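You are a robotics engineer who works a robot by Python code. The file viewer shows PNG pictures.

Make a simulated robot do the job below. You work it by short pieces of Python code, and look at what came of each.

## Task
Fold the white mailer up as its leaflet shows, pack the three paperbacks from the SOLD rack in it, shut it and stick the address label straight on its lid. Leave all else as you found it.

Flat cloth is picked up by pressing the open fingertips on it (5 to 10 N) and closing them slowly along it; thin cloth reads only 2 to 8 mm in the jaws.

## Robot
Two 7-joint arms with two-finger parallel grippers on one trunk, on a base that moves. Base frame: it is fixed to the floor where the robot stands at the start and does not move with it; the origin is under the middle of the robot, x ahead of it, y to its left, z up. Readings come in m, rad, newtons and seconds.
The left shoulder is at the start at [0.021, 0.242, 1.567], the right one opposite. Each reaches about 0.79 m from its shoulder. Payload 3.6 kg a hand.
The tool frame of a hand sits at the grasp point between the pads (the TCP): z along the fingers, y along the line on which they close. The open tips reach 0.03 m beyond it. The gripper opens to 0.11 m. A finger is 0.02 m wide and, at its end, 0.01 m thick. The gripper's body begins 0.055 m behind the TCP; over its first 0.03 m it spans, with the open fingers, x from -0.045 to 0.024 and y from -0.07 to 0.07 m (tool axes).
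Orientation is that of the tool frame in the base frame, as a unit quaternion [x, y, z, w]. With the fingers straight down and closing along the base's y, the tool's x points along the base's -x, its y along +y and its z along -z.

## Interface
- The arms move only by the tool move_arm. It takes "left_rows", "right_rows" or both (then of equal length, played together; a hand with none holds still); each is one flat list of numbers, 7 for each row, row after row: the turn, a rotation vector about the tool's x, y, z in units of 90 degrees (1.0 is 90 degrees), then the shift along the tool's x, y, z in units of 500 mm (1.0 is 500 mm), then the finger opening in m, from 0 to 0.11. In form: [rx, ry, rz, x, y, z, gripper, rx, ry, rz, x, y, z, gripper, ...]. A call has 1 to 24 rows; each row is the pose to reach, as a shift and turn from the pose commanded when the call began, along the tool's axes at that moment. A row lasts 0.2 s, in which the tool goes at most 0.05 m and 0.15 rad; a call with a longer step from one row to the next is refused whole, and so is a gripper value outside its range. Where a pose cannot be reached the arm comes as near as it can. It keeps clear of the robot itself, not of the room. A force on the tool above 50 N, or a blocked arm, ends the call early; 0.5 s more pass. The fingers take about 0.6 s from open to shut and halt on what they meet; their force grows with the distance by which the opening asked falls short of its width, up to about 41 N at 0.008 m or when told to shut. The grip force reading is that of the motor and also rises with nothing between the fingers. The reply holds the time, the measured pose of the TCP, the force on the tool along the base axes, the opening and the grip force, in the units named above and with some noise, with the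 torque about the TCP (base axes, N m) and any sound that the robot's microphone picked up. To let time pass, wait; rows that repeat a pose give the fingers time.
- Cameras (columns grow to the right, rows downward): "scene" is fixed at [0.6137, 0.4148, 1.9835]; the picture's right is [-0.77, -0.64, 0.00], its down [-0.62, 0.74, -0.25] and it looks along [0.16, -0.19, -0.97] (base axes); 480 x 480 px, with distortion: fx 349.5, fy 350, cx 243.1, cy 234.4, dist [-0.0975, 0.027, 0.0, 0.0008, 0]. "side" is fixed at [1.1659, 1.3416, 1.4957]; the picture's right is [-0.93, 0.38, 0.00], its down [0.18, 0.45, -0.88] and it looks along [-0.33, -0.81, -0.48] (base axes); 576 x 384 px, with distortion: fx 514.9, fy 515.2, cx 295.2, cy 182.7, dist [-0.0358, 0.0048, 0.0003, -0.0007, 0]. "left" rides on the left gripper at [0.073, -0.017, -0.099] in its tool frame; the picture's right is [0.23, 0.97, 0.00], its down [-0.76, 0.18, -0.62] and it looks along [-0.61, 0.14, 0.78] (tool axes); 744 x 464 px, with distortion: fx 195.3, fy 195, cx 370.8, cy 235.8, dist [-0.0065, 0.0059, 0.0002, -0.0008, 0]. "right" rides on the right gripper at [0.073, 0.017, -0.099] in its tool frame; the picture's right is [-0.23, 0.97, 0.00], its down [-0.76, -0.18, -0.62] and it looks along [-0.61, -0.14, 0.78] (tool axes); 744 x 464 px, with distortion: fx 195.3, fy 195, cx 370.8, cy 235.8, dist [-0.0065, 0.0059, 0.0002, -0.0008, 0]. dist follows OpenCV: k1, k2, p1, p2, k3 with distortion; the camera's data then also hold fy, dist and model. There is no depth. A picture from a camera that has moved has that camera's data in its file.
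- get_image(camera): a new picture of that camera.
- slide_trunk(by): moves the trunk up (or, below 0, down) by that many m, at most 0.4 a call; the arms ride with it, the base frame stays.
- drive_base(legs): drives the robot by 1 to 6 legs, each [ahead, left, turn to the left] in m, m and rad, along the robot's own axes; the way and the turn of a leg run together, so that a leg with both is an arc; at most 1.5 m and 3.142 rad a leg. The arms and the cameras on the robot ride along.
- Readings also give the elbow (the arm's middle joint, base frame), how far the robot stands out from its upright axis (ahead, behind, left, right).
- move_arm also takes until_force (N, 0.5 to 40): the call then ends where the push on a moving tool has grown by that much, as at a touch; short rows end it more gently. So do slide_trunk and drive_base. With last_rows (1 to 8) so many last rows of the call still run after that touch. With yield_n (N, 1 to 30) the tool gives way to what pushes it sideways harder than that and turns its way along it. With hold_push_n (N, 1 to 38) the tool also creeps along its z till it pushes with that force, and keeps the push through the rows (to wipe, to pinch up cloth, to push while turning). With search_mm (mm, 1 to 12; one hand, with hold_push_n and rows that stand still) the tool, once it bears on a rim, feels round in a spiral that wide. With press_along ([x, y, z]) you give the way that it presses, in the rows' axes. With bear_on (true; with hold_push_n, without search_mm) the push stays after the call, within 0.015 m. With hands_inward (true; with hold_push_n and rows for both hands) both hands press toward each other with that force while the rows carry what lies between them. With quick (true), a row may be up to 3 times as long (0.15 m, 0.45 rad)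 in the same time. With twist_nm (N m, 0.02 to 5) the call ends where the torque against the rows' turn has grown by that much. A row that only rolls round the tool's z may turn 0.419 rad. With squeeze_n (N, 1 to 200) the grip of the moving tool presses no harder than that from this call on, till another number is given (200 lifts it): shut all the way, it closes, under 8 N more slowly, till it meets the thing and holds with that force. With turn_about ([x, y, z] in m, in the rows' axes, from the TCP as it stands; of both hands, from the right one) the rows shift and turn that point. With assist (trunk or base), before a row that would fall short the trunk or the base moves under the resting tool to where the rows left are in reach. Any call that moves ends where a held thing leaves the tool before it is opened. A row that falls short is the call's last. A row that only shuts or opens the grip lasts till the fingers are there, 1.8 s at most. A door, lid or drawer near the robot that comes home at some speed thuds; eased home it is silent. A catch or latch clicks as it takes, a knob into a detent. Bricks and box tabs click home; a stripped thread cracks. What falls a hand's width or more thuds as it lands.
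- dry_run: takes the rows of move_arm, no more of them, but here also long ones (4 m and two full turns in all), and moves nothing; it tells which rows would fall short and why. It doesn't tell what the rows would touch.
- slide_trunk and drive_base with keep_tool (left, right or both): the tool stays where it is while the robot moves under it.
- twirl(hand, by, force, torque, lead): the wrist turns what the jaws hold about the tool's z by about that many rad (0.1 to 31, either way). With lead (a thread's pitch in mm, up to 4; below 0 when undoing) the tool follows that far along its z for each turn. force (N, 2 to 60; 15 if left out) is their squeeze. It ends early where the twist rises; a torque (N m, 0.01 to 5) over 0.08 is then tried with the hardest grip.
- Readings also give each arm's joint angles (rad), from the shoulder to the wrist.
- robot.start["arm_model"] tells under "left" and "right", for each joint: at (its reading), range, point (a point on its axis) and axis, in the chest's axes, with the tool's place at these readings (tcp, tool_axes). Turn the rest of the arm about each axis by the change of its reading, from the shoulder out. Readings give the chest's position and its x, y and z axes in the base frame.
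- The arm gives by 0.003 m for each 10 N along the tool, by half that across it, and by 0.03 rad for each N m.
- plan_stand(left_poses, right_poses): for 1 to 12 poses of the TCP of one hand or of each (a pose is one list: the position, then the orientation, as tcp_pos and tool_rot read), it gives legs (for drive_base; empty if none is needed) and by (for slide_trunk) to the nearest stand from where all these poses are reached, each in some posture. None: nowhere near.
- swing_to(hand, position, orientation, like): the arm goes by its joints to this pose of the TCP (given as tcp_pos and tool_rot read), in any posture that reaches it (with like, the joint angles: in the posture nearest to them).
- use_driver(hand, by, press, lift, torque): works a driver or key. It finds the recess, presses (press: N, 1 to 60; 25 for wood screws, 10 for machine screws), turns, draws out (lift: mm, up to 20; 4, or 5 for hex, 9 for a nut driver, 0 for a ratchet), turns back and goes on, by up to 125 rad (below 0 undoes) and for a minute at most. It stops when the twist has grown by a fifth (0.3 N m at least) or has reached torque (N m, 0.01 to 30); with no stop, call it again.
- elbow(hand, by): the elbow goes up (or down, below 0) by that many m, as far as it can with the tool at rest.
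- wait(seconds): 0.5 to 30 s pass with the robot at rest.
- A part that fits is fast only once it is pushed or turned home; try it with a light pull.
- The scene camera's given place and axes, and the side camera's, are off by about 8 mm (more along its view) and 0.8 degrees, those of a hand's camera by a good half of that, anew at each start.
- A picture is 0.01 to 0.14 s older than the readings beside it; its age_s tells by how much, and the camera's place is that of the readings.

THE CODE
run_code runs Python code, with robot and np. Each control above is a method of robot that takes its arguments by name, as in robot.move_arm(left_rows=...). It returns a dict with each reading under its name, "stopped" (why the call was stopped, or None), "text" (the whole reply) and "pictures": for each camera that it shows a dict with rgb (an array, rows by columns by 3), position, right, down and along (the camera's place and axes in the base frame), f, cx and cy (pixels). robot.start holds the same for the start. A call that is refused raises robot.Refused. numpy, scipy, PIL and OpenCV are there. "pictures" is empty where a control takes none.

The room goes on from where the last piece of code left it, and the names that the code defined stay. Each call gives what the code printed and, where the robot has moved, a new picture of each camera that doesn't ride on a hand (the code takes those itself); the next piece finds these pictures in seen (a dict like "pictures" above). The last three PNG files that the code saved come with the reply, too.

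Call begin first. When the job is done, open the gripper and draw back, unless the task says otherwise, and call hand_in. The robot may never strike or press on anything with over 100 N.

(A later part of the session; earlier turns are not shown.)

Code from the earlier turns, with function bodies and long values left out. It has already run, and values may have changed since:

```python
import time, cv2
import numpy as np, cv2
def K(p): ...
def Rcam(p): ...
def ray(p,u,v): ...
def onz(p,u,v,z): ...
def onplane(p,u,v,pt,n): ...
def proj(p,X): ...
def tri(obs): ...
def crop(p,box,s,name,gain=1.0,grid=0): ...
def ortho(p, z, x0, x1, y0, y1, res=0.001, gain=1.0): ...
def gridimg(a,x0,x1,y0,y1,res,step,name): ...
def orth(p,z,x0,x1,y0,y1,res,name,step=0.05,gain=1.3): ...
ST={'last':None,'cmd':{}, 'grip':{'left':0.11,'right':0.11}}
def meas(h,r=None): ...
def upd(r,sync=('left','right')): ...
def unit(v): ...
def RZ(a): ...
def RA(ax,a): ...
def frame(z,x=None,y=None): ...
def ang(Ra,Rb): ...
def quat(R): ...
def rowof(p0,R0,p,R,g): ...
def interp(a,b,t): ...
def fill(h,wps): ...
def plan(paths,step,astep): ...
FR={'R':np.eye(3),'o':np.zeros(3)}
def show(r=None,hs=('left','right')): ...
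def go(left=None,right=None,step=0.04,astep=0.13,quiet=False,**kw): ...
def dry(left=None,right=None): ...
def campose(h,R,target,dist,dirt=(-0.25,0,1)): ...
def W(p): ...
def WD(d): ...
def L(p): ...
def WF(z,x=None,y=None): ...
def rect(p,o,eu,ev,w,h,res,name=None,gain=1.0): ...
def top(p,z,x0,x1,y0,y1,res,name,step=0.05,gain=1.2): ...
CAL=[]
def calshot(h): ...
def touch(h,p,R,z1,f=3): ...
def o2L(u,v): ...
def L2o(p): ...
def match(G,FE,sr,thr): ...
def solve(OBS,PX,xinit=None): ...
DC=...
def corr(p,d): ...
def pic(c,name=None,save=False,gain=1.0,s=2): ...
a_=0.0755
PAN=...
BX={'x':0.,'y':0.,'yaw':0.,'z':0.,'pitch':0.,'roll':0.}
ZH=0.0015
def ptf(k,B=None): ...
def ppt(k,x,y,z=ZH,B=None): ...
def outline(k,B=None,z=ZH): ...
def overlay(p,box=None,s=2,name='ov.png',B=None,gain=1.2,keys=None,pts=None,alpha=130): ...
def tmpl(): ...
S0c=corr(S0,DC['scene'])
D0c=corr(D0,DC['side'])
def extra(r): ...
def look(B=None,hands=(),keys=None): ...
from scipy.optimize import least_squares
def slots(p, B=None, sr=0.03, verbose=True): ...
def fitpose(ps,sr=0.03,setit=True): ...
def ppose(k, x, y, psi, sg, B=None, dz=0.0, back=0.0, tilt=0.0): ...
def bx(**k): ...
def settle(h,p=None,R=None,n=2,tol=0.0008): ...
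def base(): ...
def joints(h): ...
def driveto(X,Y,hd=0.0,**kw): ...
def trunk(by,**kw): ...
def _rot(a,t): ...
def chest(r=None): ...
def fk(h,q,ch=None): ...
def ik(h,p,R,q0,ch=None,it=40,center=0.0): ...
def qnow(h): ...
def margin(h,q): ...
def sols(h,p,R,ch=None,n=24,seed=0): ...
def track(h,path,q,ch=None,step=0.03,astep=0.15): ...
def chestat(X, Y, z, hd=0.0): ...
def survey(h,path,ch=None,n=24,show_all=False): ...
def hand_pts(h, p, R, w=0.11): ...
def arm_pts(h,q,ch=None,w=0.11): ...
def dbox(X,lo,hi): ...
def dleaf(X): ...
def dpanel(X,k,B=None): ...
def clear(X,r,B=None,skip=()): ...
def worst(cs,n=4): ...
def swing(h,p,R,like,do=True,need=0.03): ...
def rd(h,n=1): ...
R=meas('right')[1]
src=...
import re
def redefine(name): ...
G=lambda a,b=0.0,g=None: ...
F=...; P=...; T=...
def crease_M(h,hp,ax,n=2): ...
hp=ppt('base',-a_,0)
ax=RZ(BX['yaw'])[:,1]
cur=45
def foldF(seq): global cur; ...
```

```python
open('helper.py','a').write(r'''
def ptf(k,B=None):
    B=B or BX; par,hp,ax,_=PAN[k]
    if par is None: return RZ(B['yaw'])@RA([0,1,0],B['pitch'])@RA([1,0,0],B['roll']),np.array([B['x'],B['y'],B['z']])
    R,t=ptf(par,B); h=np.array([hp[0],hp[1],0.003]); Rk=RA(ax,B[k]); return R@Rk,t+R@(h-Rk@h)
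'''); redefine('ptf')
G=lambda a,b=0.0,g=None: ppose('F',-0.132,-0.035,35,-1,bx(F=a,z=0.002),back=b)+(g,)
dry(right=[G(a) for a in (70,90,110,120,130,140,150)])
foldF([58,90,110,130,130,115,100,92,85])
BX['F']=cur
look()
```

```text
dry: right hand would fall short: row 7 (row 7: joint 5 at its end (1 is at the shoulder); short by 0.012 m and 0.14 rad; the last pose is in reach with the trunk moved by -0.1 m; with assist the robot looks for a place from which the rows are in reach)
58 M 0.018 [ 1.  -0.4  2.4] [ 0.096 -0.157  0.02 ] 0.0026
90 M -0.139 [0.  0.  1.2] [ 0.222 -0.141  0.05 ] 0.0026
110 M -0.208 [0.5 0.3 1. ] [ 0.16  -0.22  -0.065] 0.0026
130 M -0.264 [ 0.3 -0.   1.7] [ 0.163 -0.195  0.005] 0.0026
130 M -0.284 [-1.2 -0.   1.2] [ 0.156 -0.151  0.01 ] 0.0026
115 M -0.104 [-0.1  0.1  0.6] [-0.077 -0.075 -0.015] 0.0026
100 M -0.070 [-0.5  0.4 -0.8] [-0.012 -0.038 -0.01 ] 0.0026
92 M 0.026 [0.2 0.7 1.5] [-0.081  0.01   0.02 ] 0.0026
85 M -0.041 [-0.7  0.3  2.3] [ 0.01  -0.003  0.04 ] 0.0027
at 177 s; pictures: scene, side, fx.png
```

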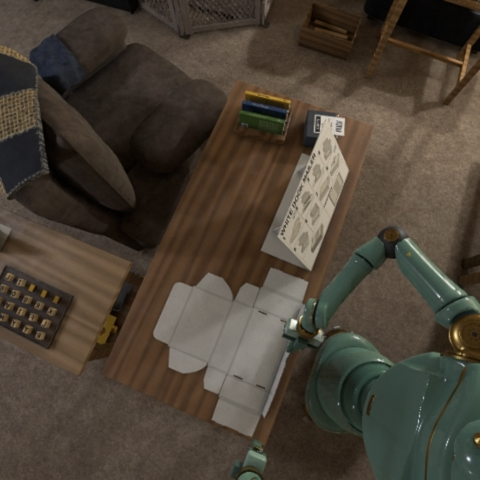

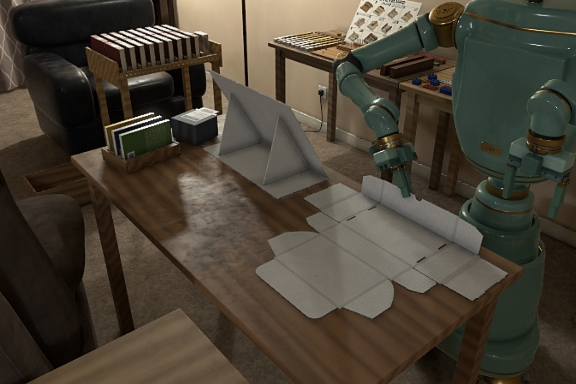

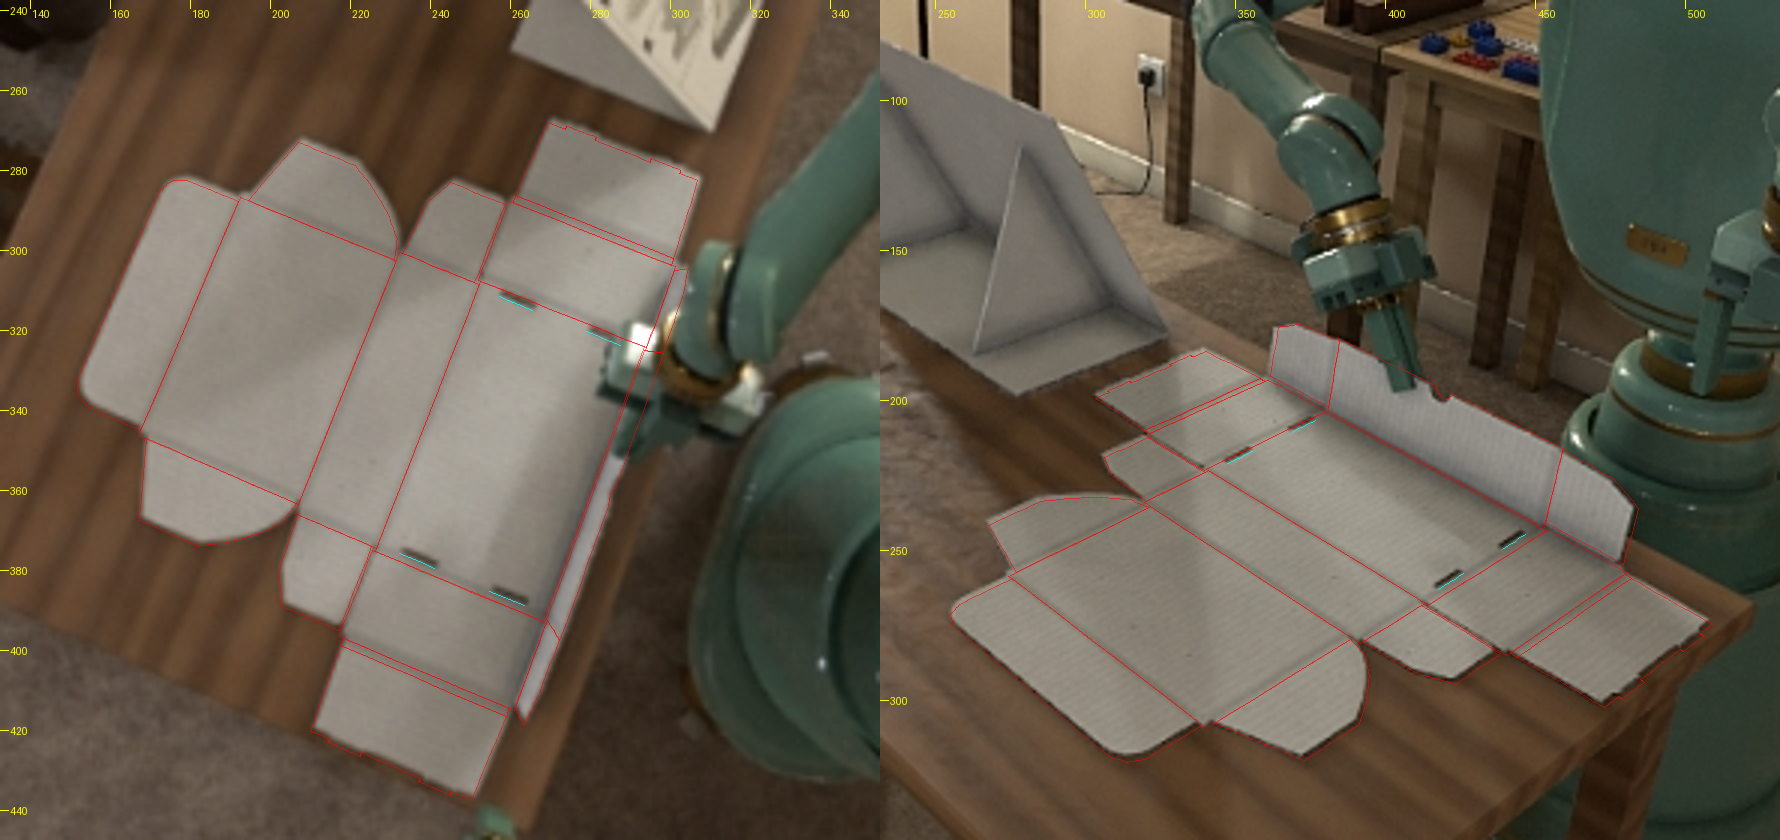

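```python
h11=r'''
from scipy.ndimage import map_coordinates, gaussian_filter
def edge_samples(B,keys,step=0.006):
    S=[]
    for k in keys:
        o=np.array(PAN[k][3])
        for i in range(len(o)):
            a,b=o[i],o[(i+1)%len(o)]; l=np.linalg.norm(b-a)
            if l<0.012: continue
            # skip crease edges
            mid=(a+b)/2; n=np.array([-(b-a)[1],(b-a)[0]])/l
            if cv2.pointPolygonTest((o*1000).astype(np.float32),tuple(float(v) for v in (mid+n*0.002)*1000),False)>0: n=-n
            for t in np.arange(0.004,l-0.003,step):
                q=a+(b-a)*t/l; out=q+n*0.0012
                if any(cv2.pointPolygonTest((np.array(PAN[j][3])*1000).astype(np.float32),(float(out[0]*1000),float(out[1]*1000)),False)>=0 for j in PAN if j!=k): continue
                S.append((k,q,(b-a)/l))
    return S
def occluded(X,c,B,own):
    occ=np.zeros(len(X),bool); own=np.array(own)
    for k in PAN:
        R,t=ptf(k,B); Y=(X-t)@R-[0,0,ZH]; C=(c-t)@R-[0,0,ZH]; s=Y[:,2]/(Y[:,2]-C[2]+1e-12); H=Y+(C-Y)*s[:,None]
        poly=(np.array(PAN[k][3])*1000).astype(np.float32); dist=np.linalg.norm(H-Y,axis=1)
        for i in np.where((s>0)&(s<1)&(own!=k)&(dist>0.004))[0]:
            if cv2.pointPolygonTest(poly,(float(H[i,0]*1000),float(H[i,1]*1000)),True)>-1.5: occ[i]=True
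    return occ
def efit(ps,free,keys=None,srs=(6,4,3,2),B=None,setit=True,thr=2.0):
    B=dict(B or BX); S=edge_samples(B,keys or list(PAN)); ks=np.array([s[0] for s in S]); Q=np.array([[*s[1],ZH] for s in S]); D=np.array([[*s[2],0] for s in S])
    def P3(B,off=0):
        X=np.zeros((len(S),3))
        for k in set(ks): R,t=ptf(k,B); X[ks==k]=(Q[ks==k]+off*D[ks==k])@R.T+t
        return X
    W3=lambda X:X@FR['R'].T+FR['o']
    GS=[gaussian_filter(p['rgb'].astype(float).mean(2),0.6) for p in ps]
    GM=[cv2.dilate(((p['rgb'][...,1].astype(int)-p['rgb'][...,0])>7).astype(np.uint8),np.ones((5,5),np.uint8)) for p in ps]
    x=np.array([B[k] for k in free],float); sc=np.array([0.01 if k in 'xyz' else 5. for k in free])
    for sr in srs:
        B.update(zip(free,x)); X=P3(B); X2=P3(B,0.001); M=[]
        for p,g,gm in zip(ps,GS,GM):
            c=(W3(X)-p['position'])@Rcam(p); uv=proj(p,W3(X)); t=proj(p,W3(X2))-uv; t/=np.linalg.norm(t,axis=1)[:,None]+1e-9; n=np.c_[-t[:,1],t[:,0]]
            ok=(c[:,2]>0.02)&(np.hypot(c[:,0],c[:,1])<2.2*c[:,2])&(uv[:,0]>8)&(uv[:,1]>8)&(uv[:,0]<g.shape[1]-8)&(uv[:,1]<g.shape[0]-8)&~occluded(X,L(p['position']),B,ks)
            r=sr*(2 if g.shape[1]==744 else 1); ds=np.arange(-r,r+.01,0.25); pts=uv[:,None,:]+ds[None,:,None]*n[:,None,:]
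            pr=sum(map_coordinates(g,[pts[...,1]+j*t[:,1:2],pts[...,0]+j*t[:,0:1]],order=1,mode='nearest') for j in (-1,0,1))/3
            gr=np.abs(np.gradient(pr,0.25,axis=1)); j=gr.argmax(1); mx=gr.max(1); e=uv+n*ds[j][:,None]
            ok&=(mx>thr)&(j>0)&(j<len(ds)-1)&(map_coordinates(gm,[e[:,1],e[:,0]],order=0,mode='nearest')==0)
            M.append((ok,e,n,np.minimum(1,mx/8)*(0.5 if g.shape[1]==744 else 1)))
        x0=x.copy()
        def f(x):
            B.update(zip(free,x)); Xw=W3(P3(B))
            return np.concatenate([((proj(p,Xw[ok])-e[ok])*n[ok]).sum(1)*w[ok] for p,(ok,e,n,w) in zip(ps,M) if ok.any()]+[(x-x0)/sc*0.3])
        s=least_squares(f,x,loss='cauchy',f_scale=0.5,x_scale=sc); x=s.x
    B.update(zip(free,x)); print('fit',{k:round(float(v),4 if k in 'xyz' else 1) for k,v in zip(free,x)},'med px %.2f n %d'%(np.median(np.abs(s.fun)),len(s.fun)))
    if setit: BX.update(B)
    return B
def fit(free,hands=(),**kw): return efit([pic(c) for c in ('scene','side')+tuple(hands)],free.split(),**kw)
'''
open('helper.py','a').write(h11); exec(h11)
go(right=[(None,None,0.05)])
go(right=[G(85,0.06,0.05)])
t=time.time(); fit('x y yaw F'); print(time.time()-t)
robot.wait(seconds=20)
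fit('x y yaw F')
look(hands=['right'])
```

```text
right p [-0.1152 -0.0356  0.0855] z [ 0.07  0.57 -0.82] x [ 0.05 -0.82 -0.57] F [-0.6  0.1  0.2] T [-0.01 -0.01  0.  ] w 0.0502 gf 0.1
right p [-0.1195 -0.0691  0.1352] z [ 0.07  0.57 -0.82] x [ 0.05 -0.82 -0.57] F [ 0.5 -0.7 -0.2] T [-0.01 -0.01 -0.01] w 0.0502 gf 0.1
fit {'x': -0.032, 'y': 0.0102, 'yaw': -0.2, 'F': 86.4} med px 0.26 n 767
4.53815484046936
fit {'x': -0.032, 'y': 0.0102, 'yaw': -0.2, 'F': 86.4} med px 0.26 n 766
at 199 s; pictures: scene, side, fx.png, right.png
```

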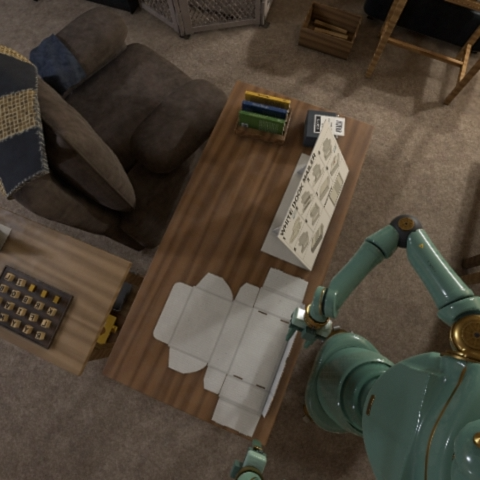

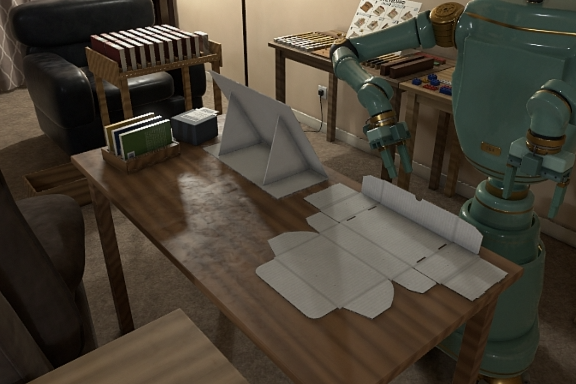

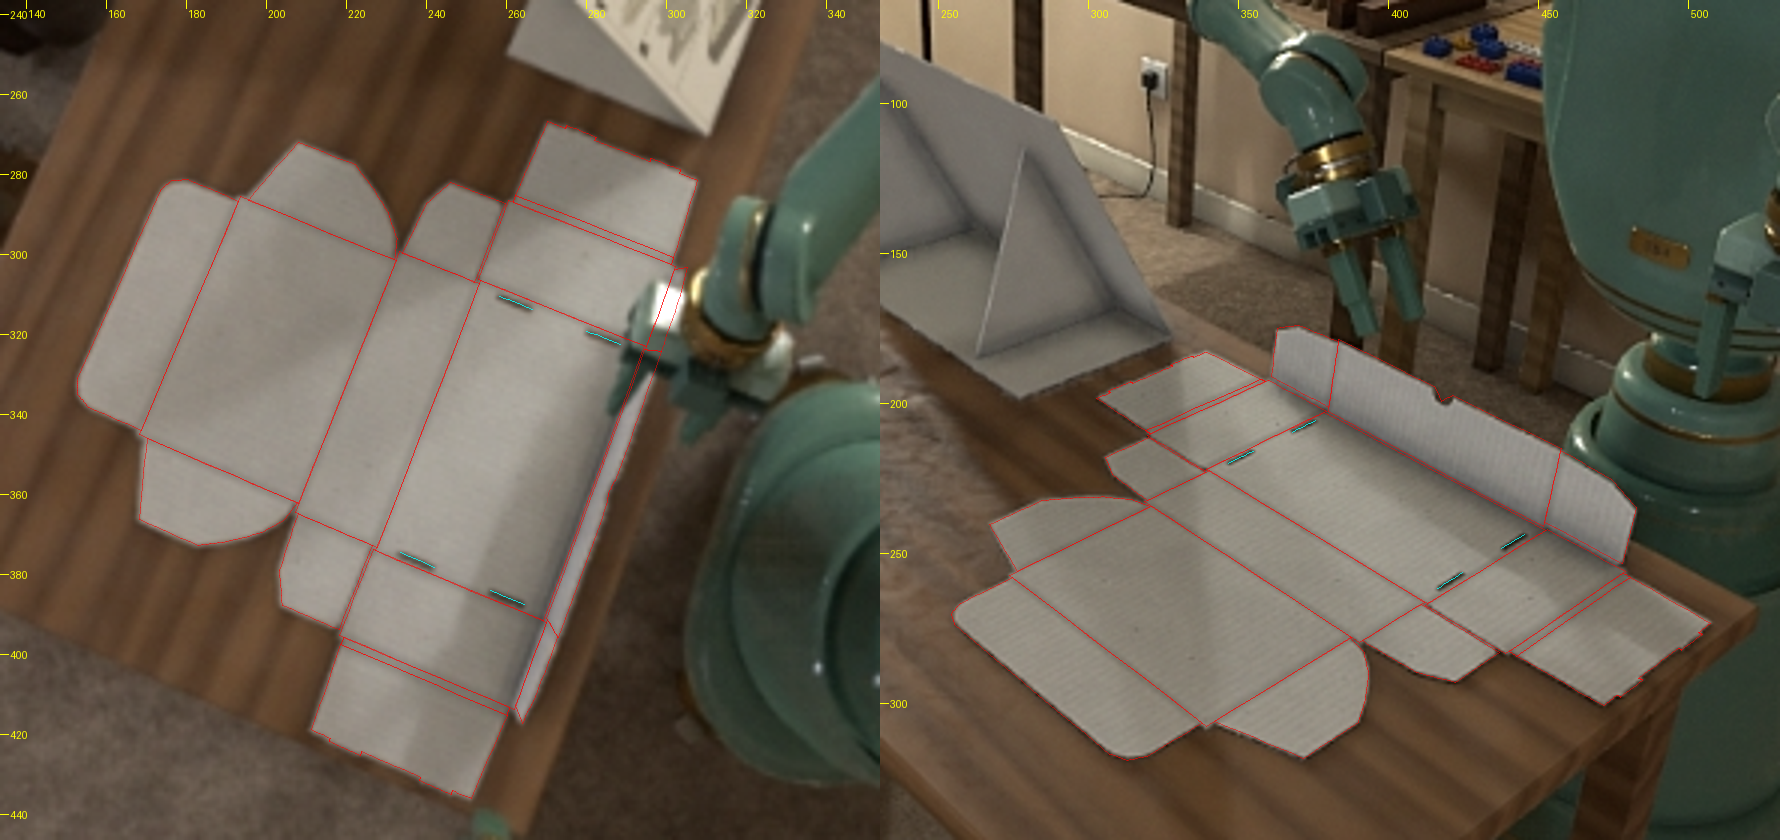

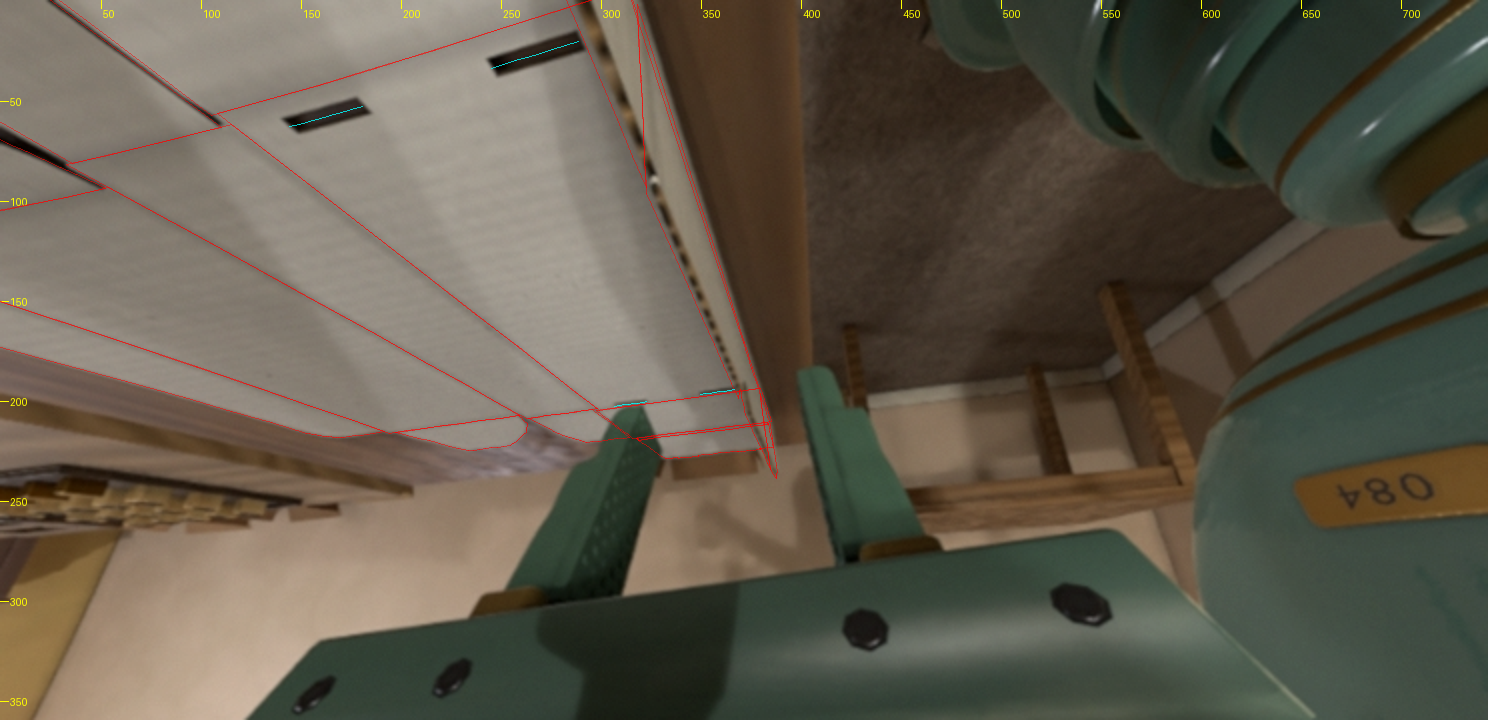

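```python
c0=corr(CAL[0][2],DC['left'])
for n,u,v in [('leg1',568,142),('leg2',643,162),('attic',540,222),('attic2',510,275),('skirt',600,232),('skirt2',740,75)]: print(n,L(onz(c0,u,v,0.0)))
print('scene leg',L(onz(S0c,415,449,0)))
print('side legs',L(onz(D0c,127,332,0)))
B0=bx(x=-0.03,y=0.135,yaw=0)
for (X,Y,hd,z) in ((-0.48,0.14,0,0.40),(-0.48,0.25,-20,0.40)):
  ch=chestat(X,Y,z,hd)
  for sg in (1,-1):
    for psi in (-90,-110):
      path=[ppose('eBL',0.112,0.168,psi,sg,B0,back=0.04)]+[ppose('eBL',0.112,0.168,psi,sg,dict(B0,B=a)) for a in (0,45,90,135)]
      print(X,Y,hd,sg,psi); survey('left',path,ch,n=14)
```

```text
leg1 [-0.3303  1.1347 -0.7602]
leg2 [-0.3351  1.6399 -0.7602]
attic [ 0.1208  1.2633 -0.7602]
attic2 [ 0.5454  1.2895 -0.7602]
skirt [ 0.0994  1.724  -0.7602]
skirt2 [-0.7426  1.7445 -0.7602]
scene leg [-1.0251  0.2399 -0.7602]
side legs [ 0.4023 -0.8882 -0.7602]
-0.48 0.14 0 1 -90
-0.48 0.14 0 1 -110
-0.48 0.14 0 -1 -90
-0.48 0.14 0 -1 -110
-0.48 0.25 -20 1 -90
-0.48 0.25 -20 1 -110
-0.48 0.25 -20 -1 -90
  err 0.000 marg 0.72 jump 0.13 q0 [ 0.48  0.49 -0.07  0.76 -1.63  1.9   2.1 ] q1 [ 0.17  0.46  0.01  1.32 -1.53  1.61  0.08] elb [-0.17  0.55  0.14] [-0.25  0.57  0.12]
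  err 0.000 marg 0.10 jump 0.12 q0 [ 0.49  0.55 -0.21  0.76  2.83 -1.83  0.12] q1 [ 0.27  0.09  0.52  1.32  2.34 -2.17 -1.71] elb [-0.17  0.55  0.15] [-0.26  0.47  0.09]
  err 0.000 marg 0.03 jump 0.34 q0 [ 1.15  0.73 -2.3   0.76 -1.74 -1.81 -0.5 ] q1 [ 0.76  1.   -1.41  1.32 -2.6  -1.22 -2.97] elb [-0.08  0.57  0.24] [-0.14  0.65  0.24]
-0.48 0.25 -20 -1 -110
at 199 s; pictures: none, as the robot has not moved
```

```python
B1=dict(BX)
G=lambda a,b=0.0,g=None,**k: ppose('F',-0.122,-0.035,35,-1,dict(B1,F=a,**k),back=b)+(g,)
go(right=[G(86.4,0.06,0.03),G(86.4,0,0.03)],step=0.015,quiet=True)
go(right=[(None,None,0.0)],squeeze_n=41)
go(right=[G(a,z=0.001) for a in np.linspace(90,134,10)]); rd('right',2)
go(right=[G(a,z=0.001) for a in np.linspace(130,90,9)])
go(right=[G(90,z=0.002,y=0.135,x=-0.03,yaw=0)],step=0.012)
go(right=[G(90,z=0.0,y=0.135,x=-0.03,yaw=0)],quiet=True)
go(right=[(None,None,0.04)],quiet=True)
go(right=[G(90,0.08,y=0.135,x=-0.03,yaw=0)])
BX.update(F=90,y=0.135,x=-0.03,yaw=0)
fit('x y yaw F')
look()
```

```text
right p [-0.1129 -0.0432  0.0715] z [ 0.05  0.57 -0.82] x [ 0.04 -0.82 -0.57] F [ 1.6 -0.1  0.8] T [ 0.01 -0.03 -0.06] w 0.0026 gf 41.2
right p [-0.0581 -0.0393  0.0564] z [-0.56  0.58 -0.59] x [-0.39 -0.82 -0.42] F [-0.2 -1.2  0.6] T [ 0.15 -0.23 -0.16] w 0.0026 gf 41.1
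right p [-0.1081 -0.0428  0.077 ] z [ 0.    0.57 -0.82] x [-0.   -0.82 -0.57] F [ 0.7 -0.1 -0.2] T [-0.   -0.01  0.  ] w 0.0026 gf 40.8
right p [-0.1063  0.0821  0.0752] z [ 0.    0.58 -0.82] x [-0.   -0.82 -0.58] F [0.3 0.1 0.1] T [-0.02  0.03  0.  ] w 0.0026 gf 41.0
right p [-0.1052  0.0345  0.136 ] z [ 0.01  0.57 -0.82] x [-0.   -0.82 -0.57] F [ 0.3  0.5 -0.1] T [ 0.02 -0.01 -0.01] w 0.0395 gf 0.1
fit {'x': -0.0302, 'y': 0.1358, 'yaw': -0.2, 'F': 91.1} med px 0.26 n 682
at 212 s; pictures: scene, side, fx.png
```

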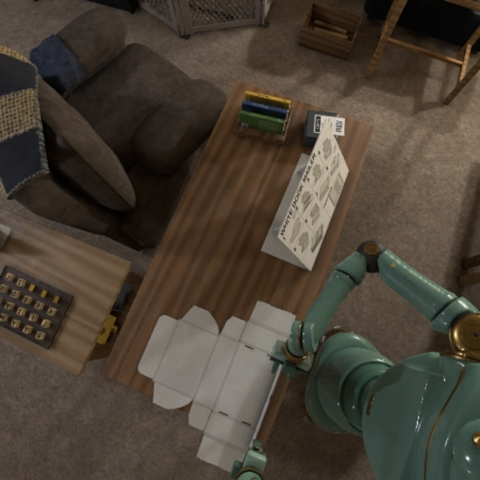

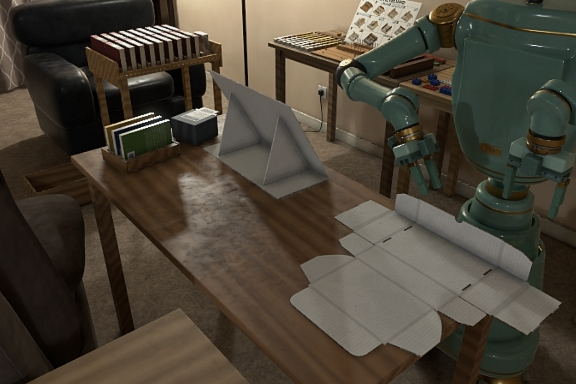

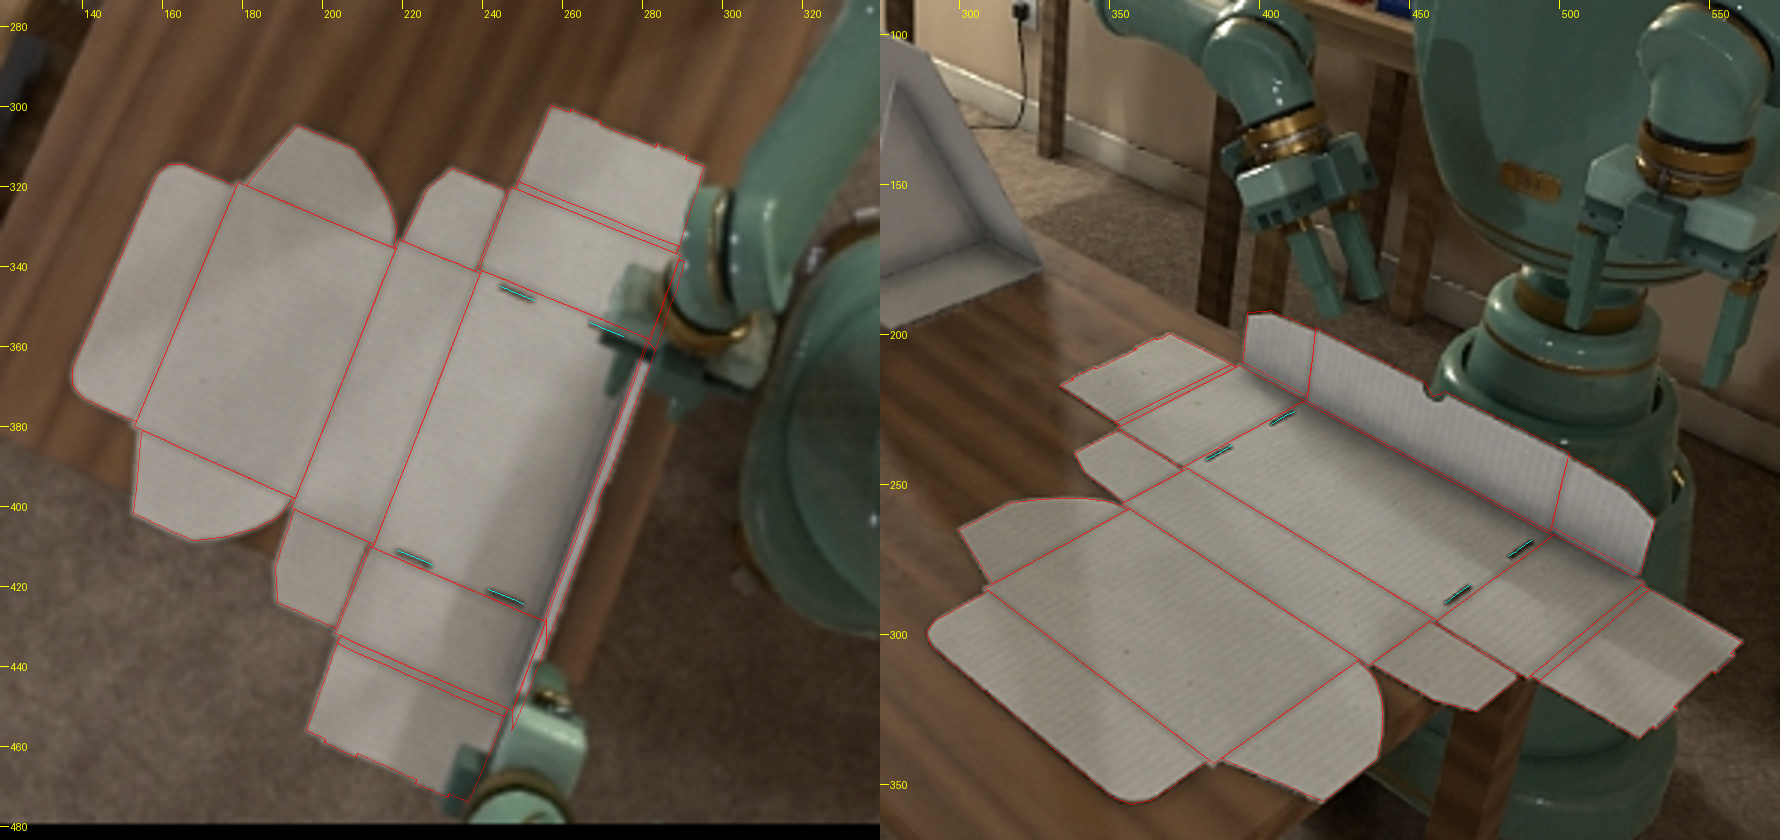

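```python
for psi in (-115,-125,-135):
  for sg in (1,-1):
    cs=[]
    for a in range(0,140,15):
        B=bx(B=a); p,R=ppose('eBL',0.122,0.170,psi,sg,B); cs.append(clear(*hand_pts('left',p,R,0.003),B,skip=('eBL',)))
    print(psi,sg,worst(cs))
for (X,Y,hd,z) in ((-0.42,0.48,-35,0.33),(-0.32,0.60,-50,0.36)):
  ch=chestat(X,Y,z,hd)
  for sg in (1,-1):
    for psi in (-125,):
      path=[ppose('eBL',0.122,0.170,psi,sg,back=0.04)]+[ppose('eBL',0.122,0.170,psi,sg,bx(B=a)) for a in (0,45,90,135)]
      print(X,Y,hd,sg,psi); survey('left',path,ch,n=14)
```

```text
-115 1 [('IL', -0.011), ('table', 0.011), ('dL', 0.016), ('SL', 0.023)]
-115 -1 [('IL', 0.002), ('table', 0.011), ('dL', 0.016), ('SL', 0.023)]
-125 1 [('IL', 0.001), ('table', 0.009), ('dL', 0.013), ('SL', 0.023)]
-125 -1 [('table', 0.009), ('dL', 0.013), ('IL', 0.013), ('SL', 0.023)]
-135 1 [('table', 0.008), ('dL', 0.009), ('IL', 0.013), ('SL', 0.024)]
-135 -1 [('table', 0.008), ('dL', 0.009), ('eFL', 0.015), ('IL', 0.023)]
-0.42 0.48 -35 1 -125
-0.42 0.48 -35 -1 -125
  err 0.000 marg 0.07 jump 0.16 q0 [ 0.7   0.51 -0.37  0.94  2.83 -1.96  0.4 ] q1 [-0.09  0.23 -0.28  2.39  0.54 -1.02 -0.74] elb [-0.    0.65  0.09] [-0.22  0.71  0.03]
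-0.32 0.6 -50 1 -125
  err 0.000 marg 0.14 jump 0.20 q0 [ 1.49  0.71 -2.54  1.33  0.54  1.46 -1.75] q1 [ 0.93  0.63 -1.7   2.27  0.04 -1.75 -1.95] elb [0.22 0.65 0.26] [0.16 0.66 0.15]
  err 0.000 marg 0.04 jump 0.29 q0 [ 0.41 -0.06  0.57  1.33  2.24 -2.34 -2.37] q1 [ 0.23  0.48 -0.97  2.27 -0.23 -1.3  -2.7 ] elb [-0.02  0.62  0.06] [0.03 0.75 0.07]
-0.32 0.6 -50 -1 -125
  err 0.000 marg 0.09 jump 0.19 q0 [ 0.4   0.68 -0.54  1.33  2.83 -1.28 -0.01] q1 [ 0.16  0.43 -0.89  2.27 -0.24 -1.25  0.34] elb [0.1  0.75 0.11] [0.01 0.76 0.06]
at 212 s; pictures: none, as the robot has not moved
```

```python
path=[ppose('eBL',0.122,0.170,-122,-1,back=0.04)]+[ppose('eBL',0.122,0.170,-122,-1,bx(B=a)) for a in (0,45,90,135)]
t=time.time()
for (X,Y,hd,z) in ((-0.42,0.40,-20,0.33),(-0.40,0.50,-20,0.33),(-0.35,0.55,-35,0.40),(-0.35,0.62,-30,0.40),(-0.25,0.65,-50,0.42),(-0.45,0.40,-25,0.25)):
    print(X,Y,hd,z); survey('left',path,chestat(X,Y,z,hd),n=16)
print(time.time()-t)
```

```text
-0.42 0.4 -20 0.33
  err 0.000 marg 0.14 jump 0.19 q0 [ 0.87  0.05  0.36  0.71  2.54 -2.83  1.01] q1 [-0.09 -0.06 -0.1   2.32  1.08 -1.32 -1.27] elb [-0.04  0.56  0.09] [-0.32  0.6   0.02]
  err 0.000 marg 0.07 jump 0.18 q0 [ 0.88  0.33 -0.45  0.71  2.83 -2.18  0.48] q1 [-0.06  0.1  -0.19  2.32  1.01 -1.18 -1.16] elb [-0.03  0.6   0.1 ] [-0.3   0.64  0.02]
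-0.4 0.5 -20 0.33
  err 0.000 marg 0.15 jump 0.16 q0 [ 0.96 -0.2   0.65  0.65  1.92 -2.61  0.73] q1 [ 0.12  0.09 -0.56  2.18  0.58 -1.04 -0.85] elb [-0.03  0.58  0.11] [-0.23  0.71  0.01]
  err 0.000 marg 0.11 jump 0.16 q0 [ 0.98  0.21 -0.73  0.65  2.82 -1.87  0.27] q1 [ 0.31  0.31 -0.78  2.18  0.43 -0.95 -0.48] elb [-0.    0.66  0.11] [-0.16  0.75  0.03]
-0.35 0.55 -35 0.4
  err 0.000 marg 0.15 jump 0.16 q0 [ 0.72 -0.15  0.82  0.78  1.85 -2.53  0.55] q1 [-0.16  0.01 -0.45  2.06  0.28 -0.69 -0.94] elb [-0.02  0.58  0.14] [-0.22  0.74  0.09]
  err 0.000 marg 0.11 jump 0.19 q0 [ 0.69  0.37 -0.68  0.78  2.83 -1.64  0.02] q1 [ 0.01  0.27 -0.68  2.06 -0.03 -0.71 -0.35] elb [0.04 0.68 0.15] [-0.13  0.77  0.09]
-0.35 0.62 -30 0.4
-0.25 0.65 -50 0.42
  err 0.000 marg 0.16 jump 0.27 q0 [ 0.4   0.45 -0.66  1.15  2.76 -1.14 -0.22] q1 [ 0.13  0.2  -0.97  1.9  -0.54 -1.02  0.41] elb [0.13 0.76 0.14] [0.02 0.77 0.11]
  err 0.000 marg 0.04 jump 0.23 q0 [ 0.52 -0.37  0.95  1.15  1.76 -2.38  0.45] q1 [-0.19 -0.13 -0.59  1.9  -0.55 -0.61 -0.26] elb [-0.01  0.61  0.14] [-0.11  0.78  0.12]
-0.45 0.4 -25 0.25
6.984822511672974
at 212 s; pictures: none, as the robot has not moved
```

```python
h12=r'''
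def RB(p):
    # robot-relative point (ahead, left, height above table) -> base frame
    x,y,t=ST['last']['robot x, y, heading']; return np.array([x,y,FR['o'][2]])+RZ(np.degrees(t))@np.array(p,float)
def RBF(z,x=None,y=None): return RZ(np.degrees(ST['last']['robot x, y, heading'][2]))@frame(z,x,y)
def precheck(h,path,B=None,skip=(),w=None):
    o=track(h,[meas(h)]+[(x[0],x[1]) for x in path],qnow(h)); 
    print('  ik err',round(max(x[1] for x in o),3),'marg',round(min(x[2] for x in o),2),'qend',o[-1][0].round(2))
    rows=plan({h:path},0.02,0.1)[h]
    print('  clear',worst([clear(*hand_pts(h,p,R,g if w is None else w),B,skip) for p,R,g in rows]))
'''
open('helper.py','a').write(h12); exec(h12)
go(right=[(W([-0.12,-0.05,0.22]),None),(RB([0.30,-0.33,0.22]),RBF([0.3,0,-1],x=[-1,-0.5,0]),0.03)],left=[(None,None),(RB([0.36,0.30,0.25]),RBF([0.1,0,-1],x=[-1,0,0]),0.03)])
driveto(-0.53,0.55); driveto(-0.35,0.55,-35); trunk(-0.04); show(); joints('left')
```

```text
>> right hand out of reach, approached as far as the arm can: row 9 (row 9: joint 4 at its end (1 is at the shoulder); short by 0.023 m and 0.105 rad)
  off left 0.0382 0.043
  off right 0.127 0.575
left p [-0.1414  0.3195  0.2377] z [ 0.06  0.01 -1.  ] x [-1.   -0.   -0.06] F [ 0.2 -0.3  0.2] T [-0.02 -0.    0.  ] w 0.0298 gf 0.0
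right p [-0.1751 -0.1729  0.2221] z [ 0.23  0.33 -0.91] x [-0.49 -0.77 -0.41] F [ 0.9 -0.6  0.5] T [-0.01  0.    0.  ] w 0.0294 gf 0.0
base L [-0.5344  0.5381] hd 0.6 chest [-0.4805  0.5418  0.4244] elb [-0.3194  1.0586  0.406 ] [-0.352   0.0087  0.3884]
base L [-0.3578  0.5532] hd -35.5 chest [-0.3137  0.5203  0.4232] elb [0.1224 0.8422 0.4083] [-0.5221  0.0114  0.3892]
base L [-0.3579  0.5532] hd -35.5 chest [-0.3023  0.5128  0.3861] elb [0.1333 0.8422 0.3678] [-0.5121  0.006   0.3333]
left p [0.1258 0.5488 0.1989] z [ 0.05 -0.03 -1.  ] x [-0.81  0.59 -0.06] F [-0.9 -0.4  0.6] T [-0.02 -0.02 -0.03] w 0.0298 gf 0.1
right p [-0.1873  0.1658  0.1717] z [ 0.35  0.16 -0.92] x [-0.86 -0.33 -0.38] F [-0.1 -0.1  0.3] T [-0.01  0.01  0.02] w 0.0294 gf 0.1
left q [1.63, 1.199, -1.407, 2.304, 2.161, -1.976, 1.742] elb [0.1333 0.8422 0.3678]
at 223 s; pictures: scene, side
```

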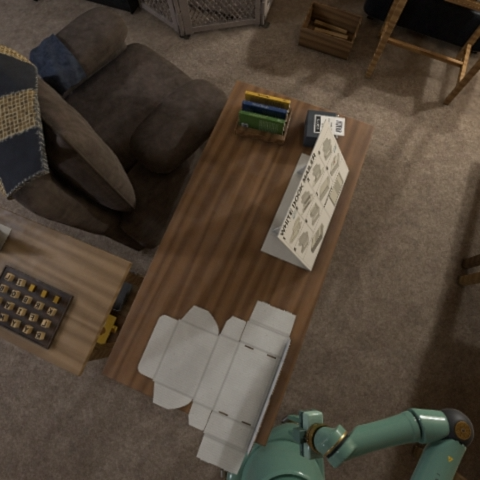

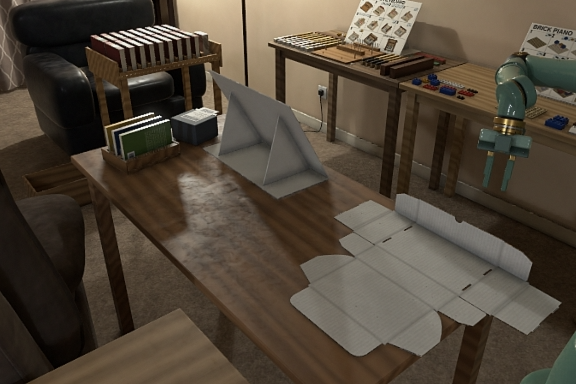

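```python
go(right=[(W([-0.32,0.02,0.14]),None)])
E=lambda a,b=0.0,g=None,**k: ppose('eBL',0.122,0.170,-122,-1,bx(B=a,**k),back=b)+(g,)
print(FR['R'].T@E(90)[1], L(E(90,0.08)[0]))
path=[E(90,0.10),E(70,0.08),E(45,0.06),E(20,0.05),E(0,0.05),E(0)]+[E(a) for a in (30,60,90,115,135)]
precheck('left',path[:5]); dry(left=path)
for q,P in sols('left',*E(0,0.05)[:2]): print(q.round(2),L(P[3]))
```

```text
right p [-0.3172  0.0205  0.1394] z [ 0.35  0.16 -0.92] x [-0.86 -0.33 -0.39] F [-0.5  0.7  0. ] T [-0.01 -0.01  0.  ] w 0.0294 gf 0.0
[[ 0.0021  1.     -0.0033]
 [ 0.5299 -0.0039 -0.848 ]
 [-0.848  -0.     -0.5299]] [0.0478 0.3987 0.1078]
  ik err 0.008 marg 0.03 qend [ 0.64  0.44 -0.6   0.94  2.78 -1.62  0.1 ]
  clear [('eBL', 0.02), ('dL', 0.035), ('table', 0.052), ('IL', 0.069)]
dry: every row is in reach
[ 0.66  0.46 -0.66  0.94  2.83 -1.59  0.07] [0.0475 0.7096 0.1326]
[ 1.38 -0.1   2.53  0.94  0.01 -2.57 -0.12] [0.0746 0.522  0.2412]
[ 1.27  0.54 -2.18  0.94 -2.12 -1.51 -0.57] [0.1303 0.673  0.232 ]
[ 0.67  0.48 -0.72  0.94 -1.19  1.57  2.25] [0.052  0.7114 0.1362]
[ 0.74 -0.2   0.92  0.94  2.05 -2.82  0.86] [-0.0243  0.5623  0.1239]
[ 1.21  0.57 -2.03  0.94  0.02  1.47  1.76] [0.126  0.6839 0.223 ]
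[ 1.31 -0.18  2.31  0.94  1.09  2.82  0.79] [0.0559 0.5119 0.2267]
at 224 s; pictures: scene, side
```

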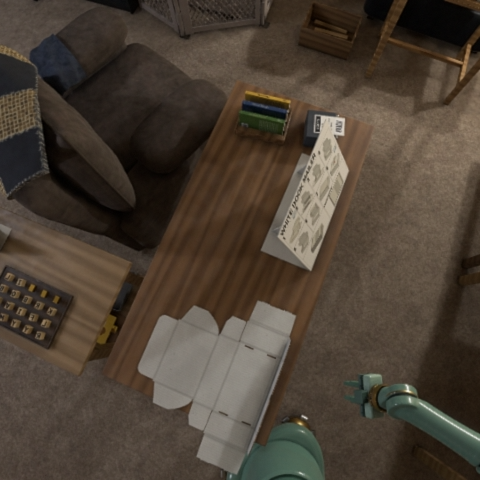

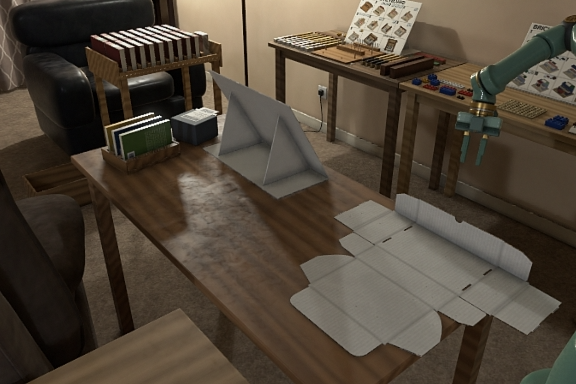

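```python
go(left=path[:5]); joints('left')
dry(left=path[5:])
look(hands=['left'])
```

```text
left p [0.134  0.3743 0.0018] z [-0.53 -0.85  0.  ] x [-0.85  0.53  0.  ] F [-0.2  0.4  0.2] T [-0.02 -0.    0.01] w 0.0298 gf 0.0
left q [0.665, 0.478, -0.717, 0.941, 2.88, -1.566, 0.031] elb [0.0509 0.7148 0.1391]
dry: every row is in reach
at 231 s; pictures: scene, side, fx.png, left.png
```

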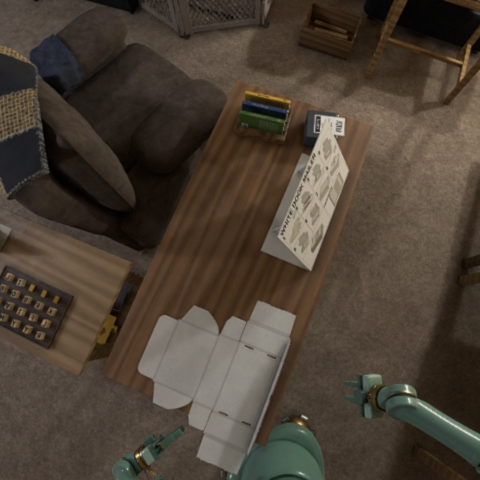

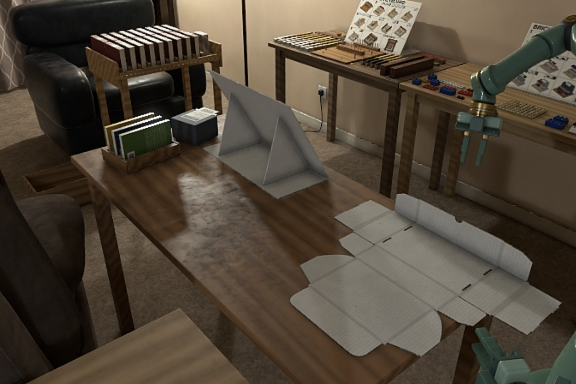

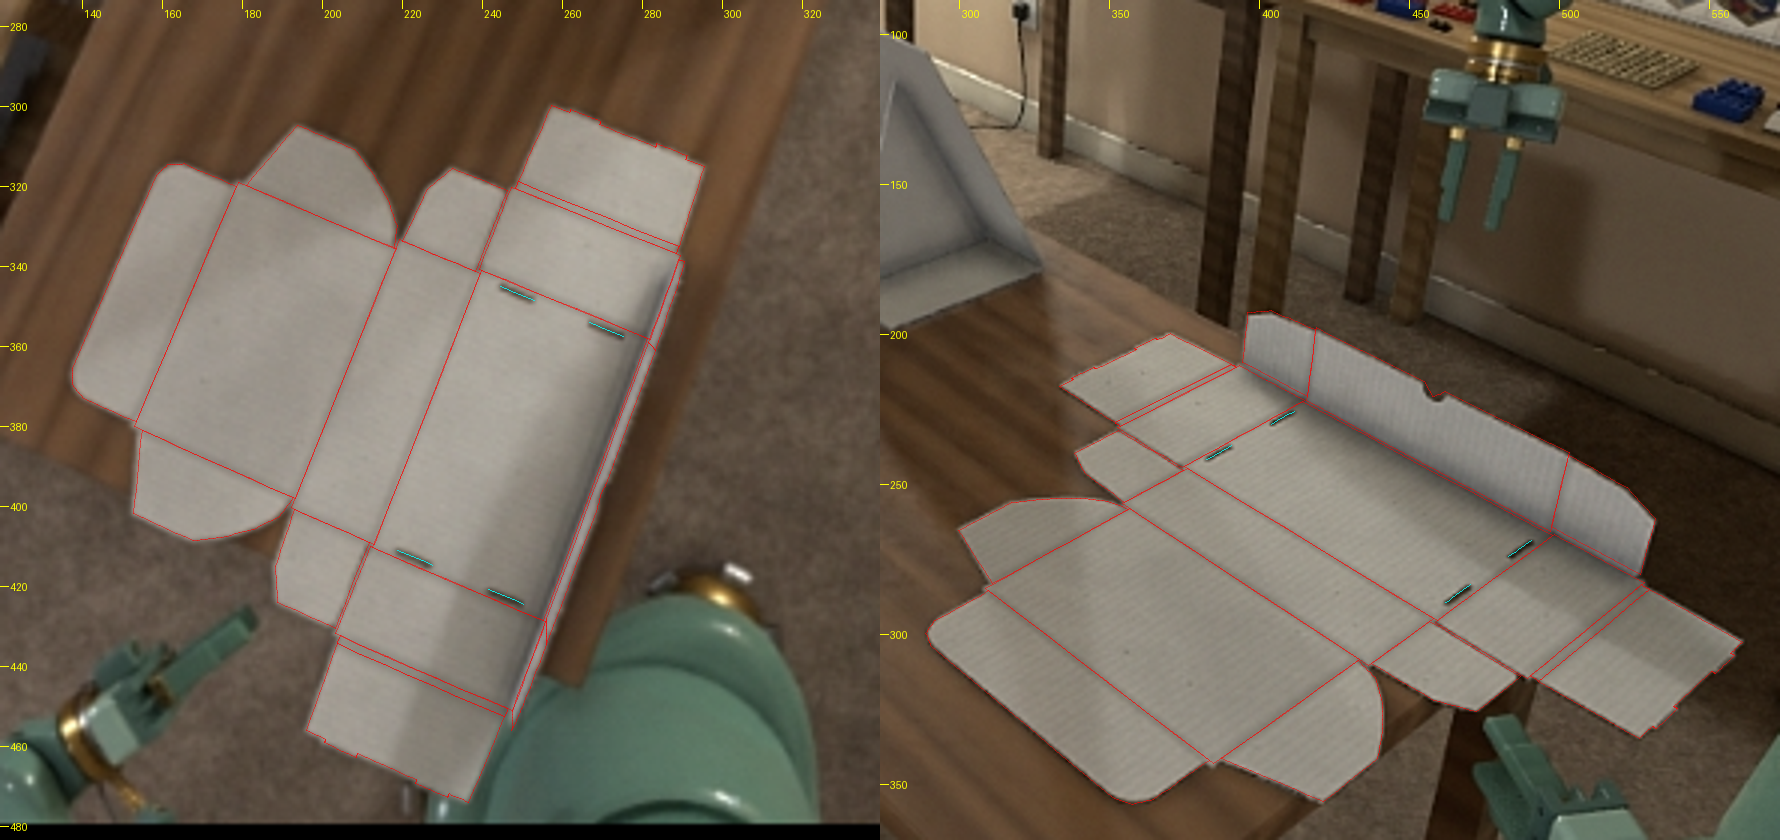

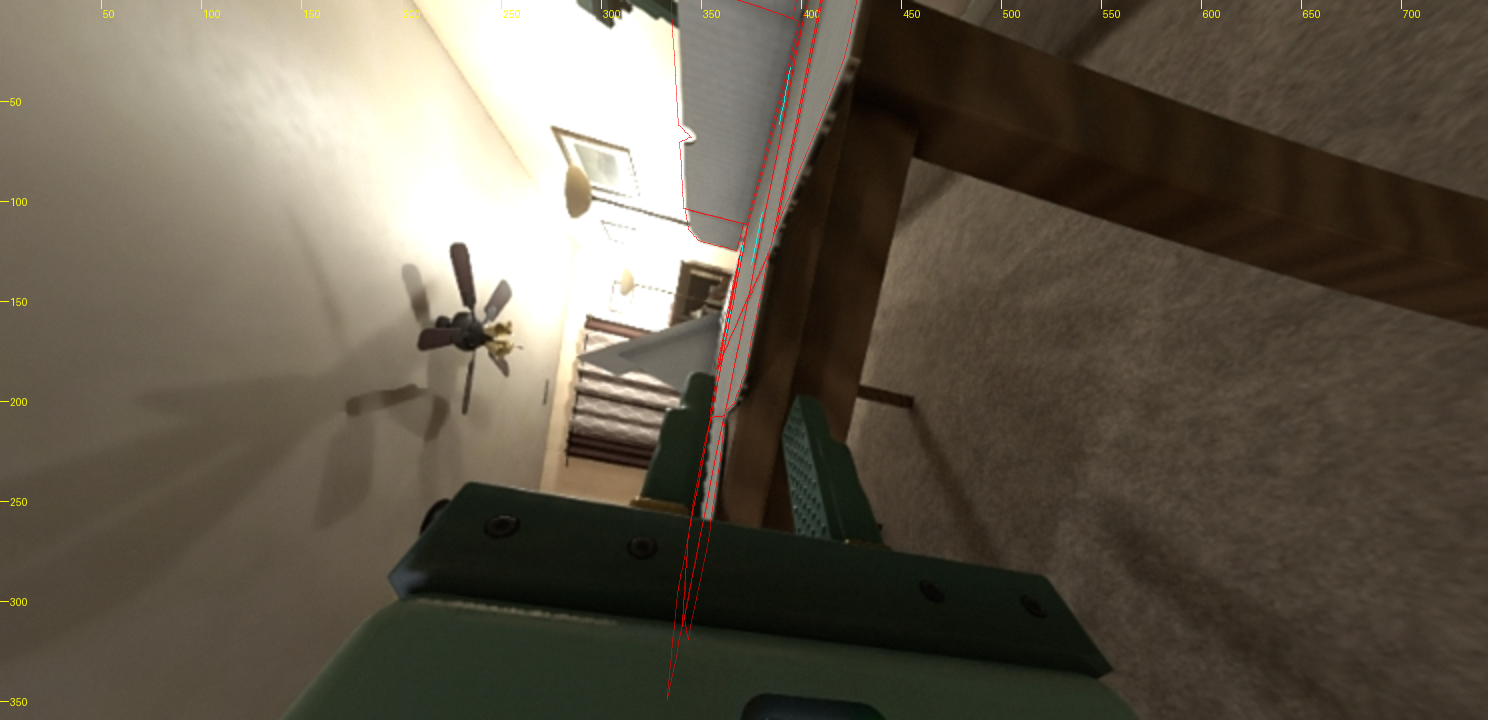

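```python
B1=dict(BX)
E=lambda a,b=0.0,g=None,**k: ppose('eBL',0.122,0.170,-122,-1,dict(B1,B=a,**k),back=b)+(g,)
go(left=[E(0,0)],step=0.012)
go(left=[(None,None,0.0)],squeeze_n=41)
hp=ppt('base',a_,0); ax=-RZ(BX['yaw'])[:,1]; cur=0
def foldB(seq,z=0.001):
    global cur
    for a1 in seq:
        n=max(1,int(np.ceil(abs(a1-cur)/4)))
        go(left=[E(a,z=z) for a in np.linspace(cur,a1,n+1)[1:]],quiet=True); cur=a1
        M,f,t=crease_M('left',hp,ax); print(a1,'M %.3f'%M,f.round(1),t.round(3),ST['last']['left_grip_width'])
        if not ST['ok']: break
foldB([15,30,50])
BX['B']=cur; look()
```

```text
left p [ 0.1076  0.332  -0.0003] z [-0.53 -0.85  0.  ] x [-0.85  0.53  0.  ] F [ 0.1 -0.3  0.6] T [ 0.02 -0.03 -0.05] w 0.0298 gf 0.0
left p [ 0.1101  0.3318 -0.0001] z [-0.53 -0.85  0.01] x [-0.85  0.53 -0.  ] F [0.2 0.4 3.1] T [-0.11  0.01  0.  ] w 0.0019 gf 40.9
15 M -0.221 [-0.2 -0.6  0.8] [-0.086  0.27   0.075] 0.0019
30 M -0.301 [-0.2  0.4  2. ] [-0.09   0.418 -0.015] 0.0019
50 M -0.303 [0.4 0.8 1.1] [-0.097  0.331  0.015] 0.0019
at 239 s; pictures: scene, side, fx.png
```

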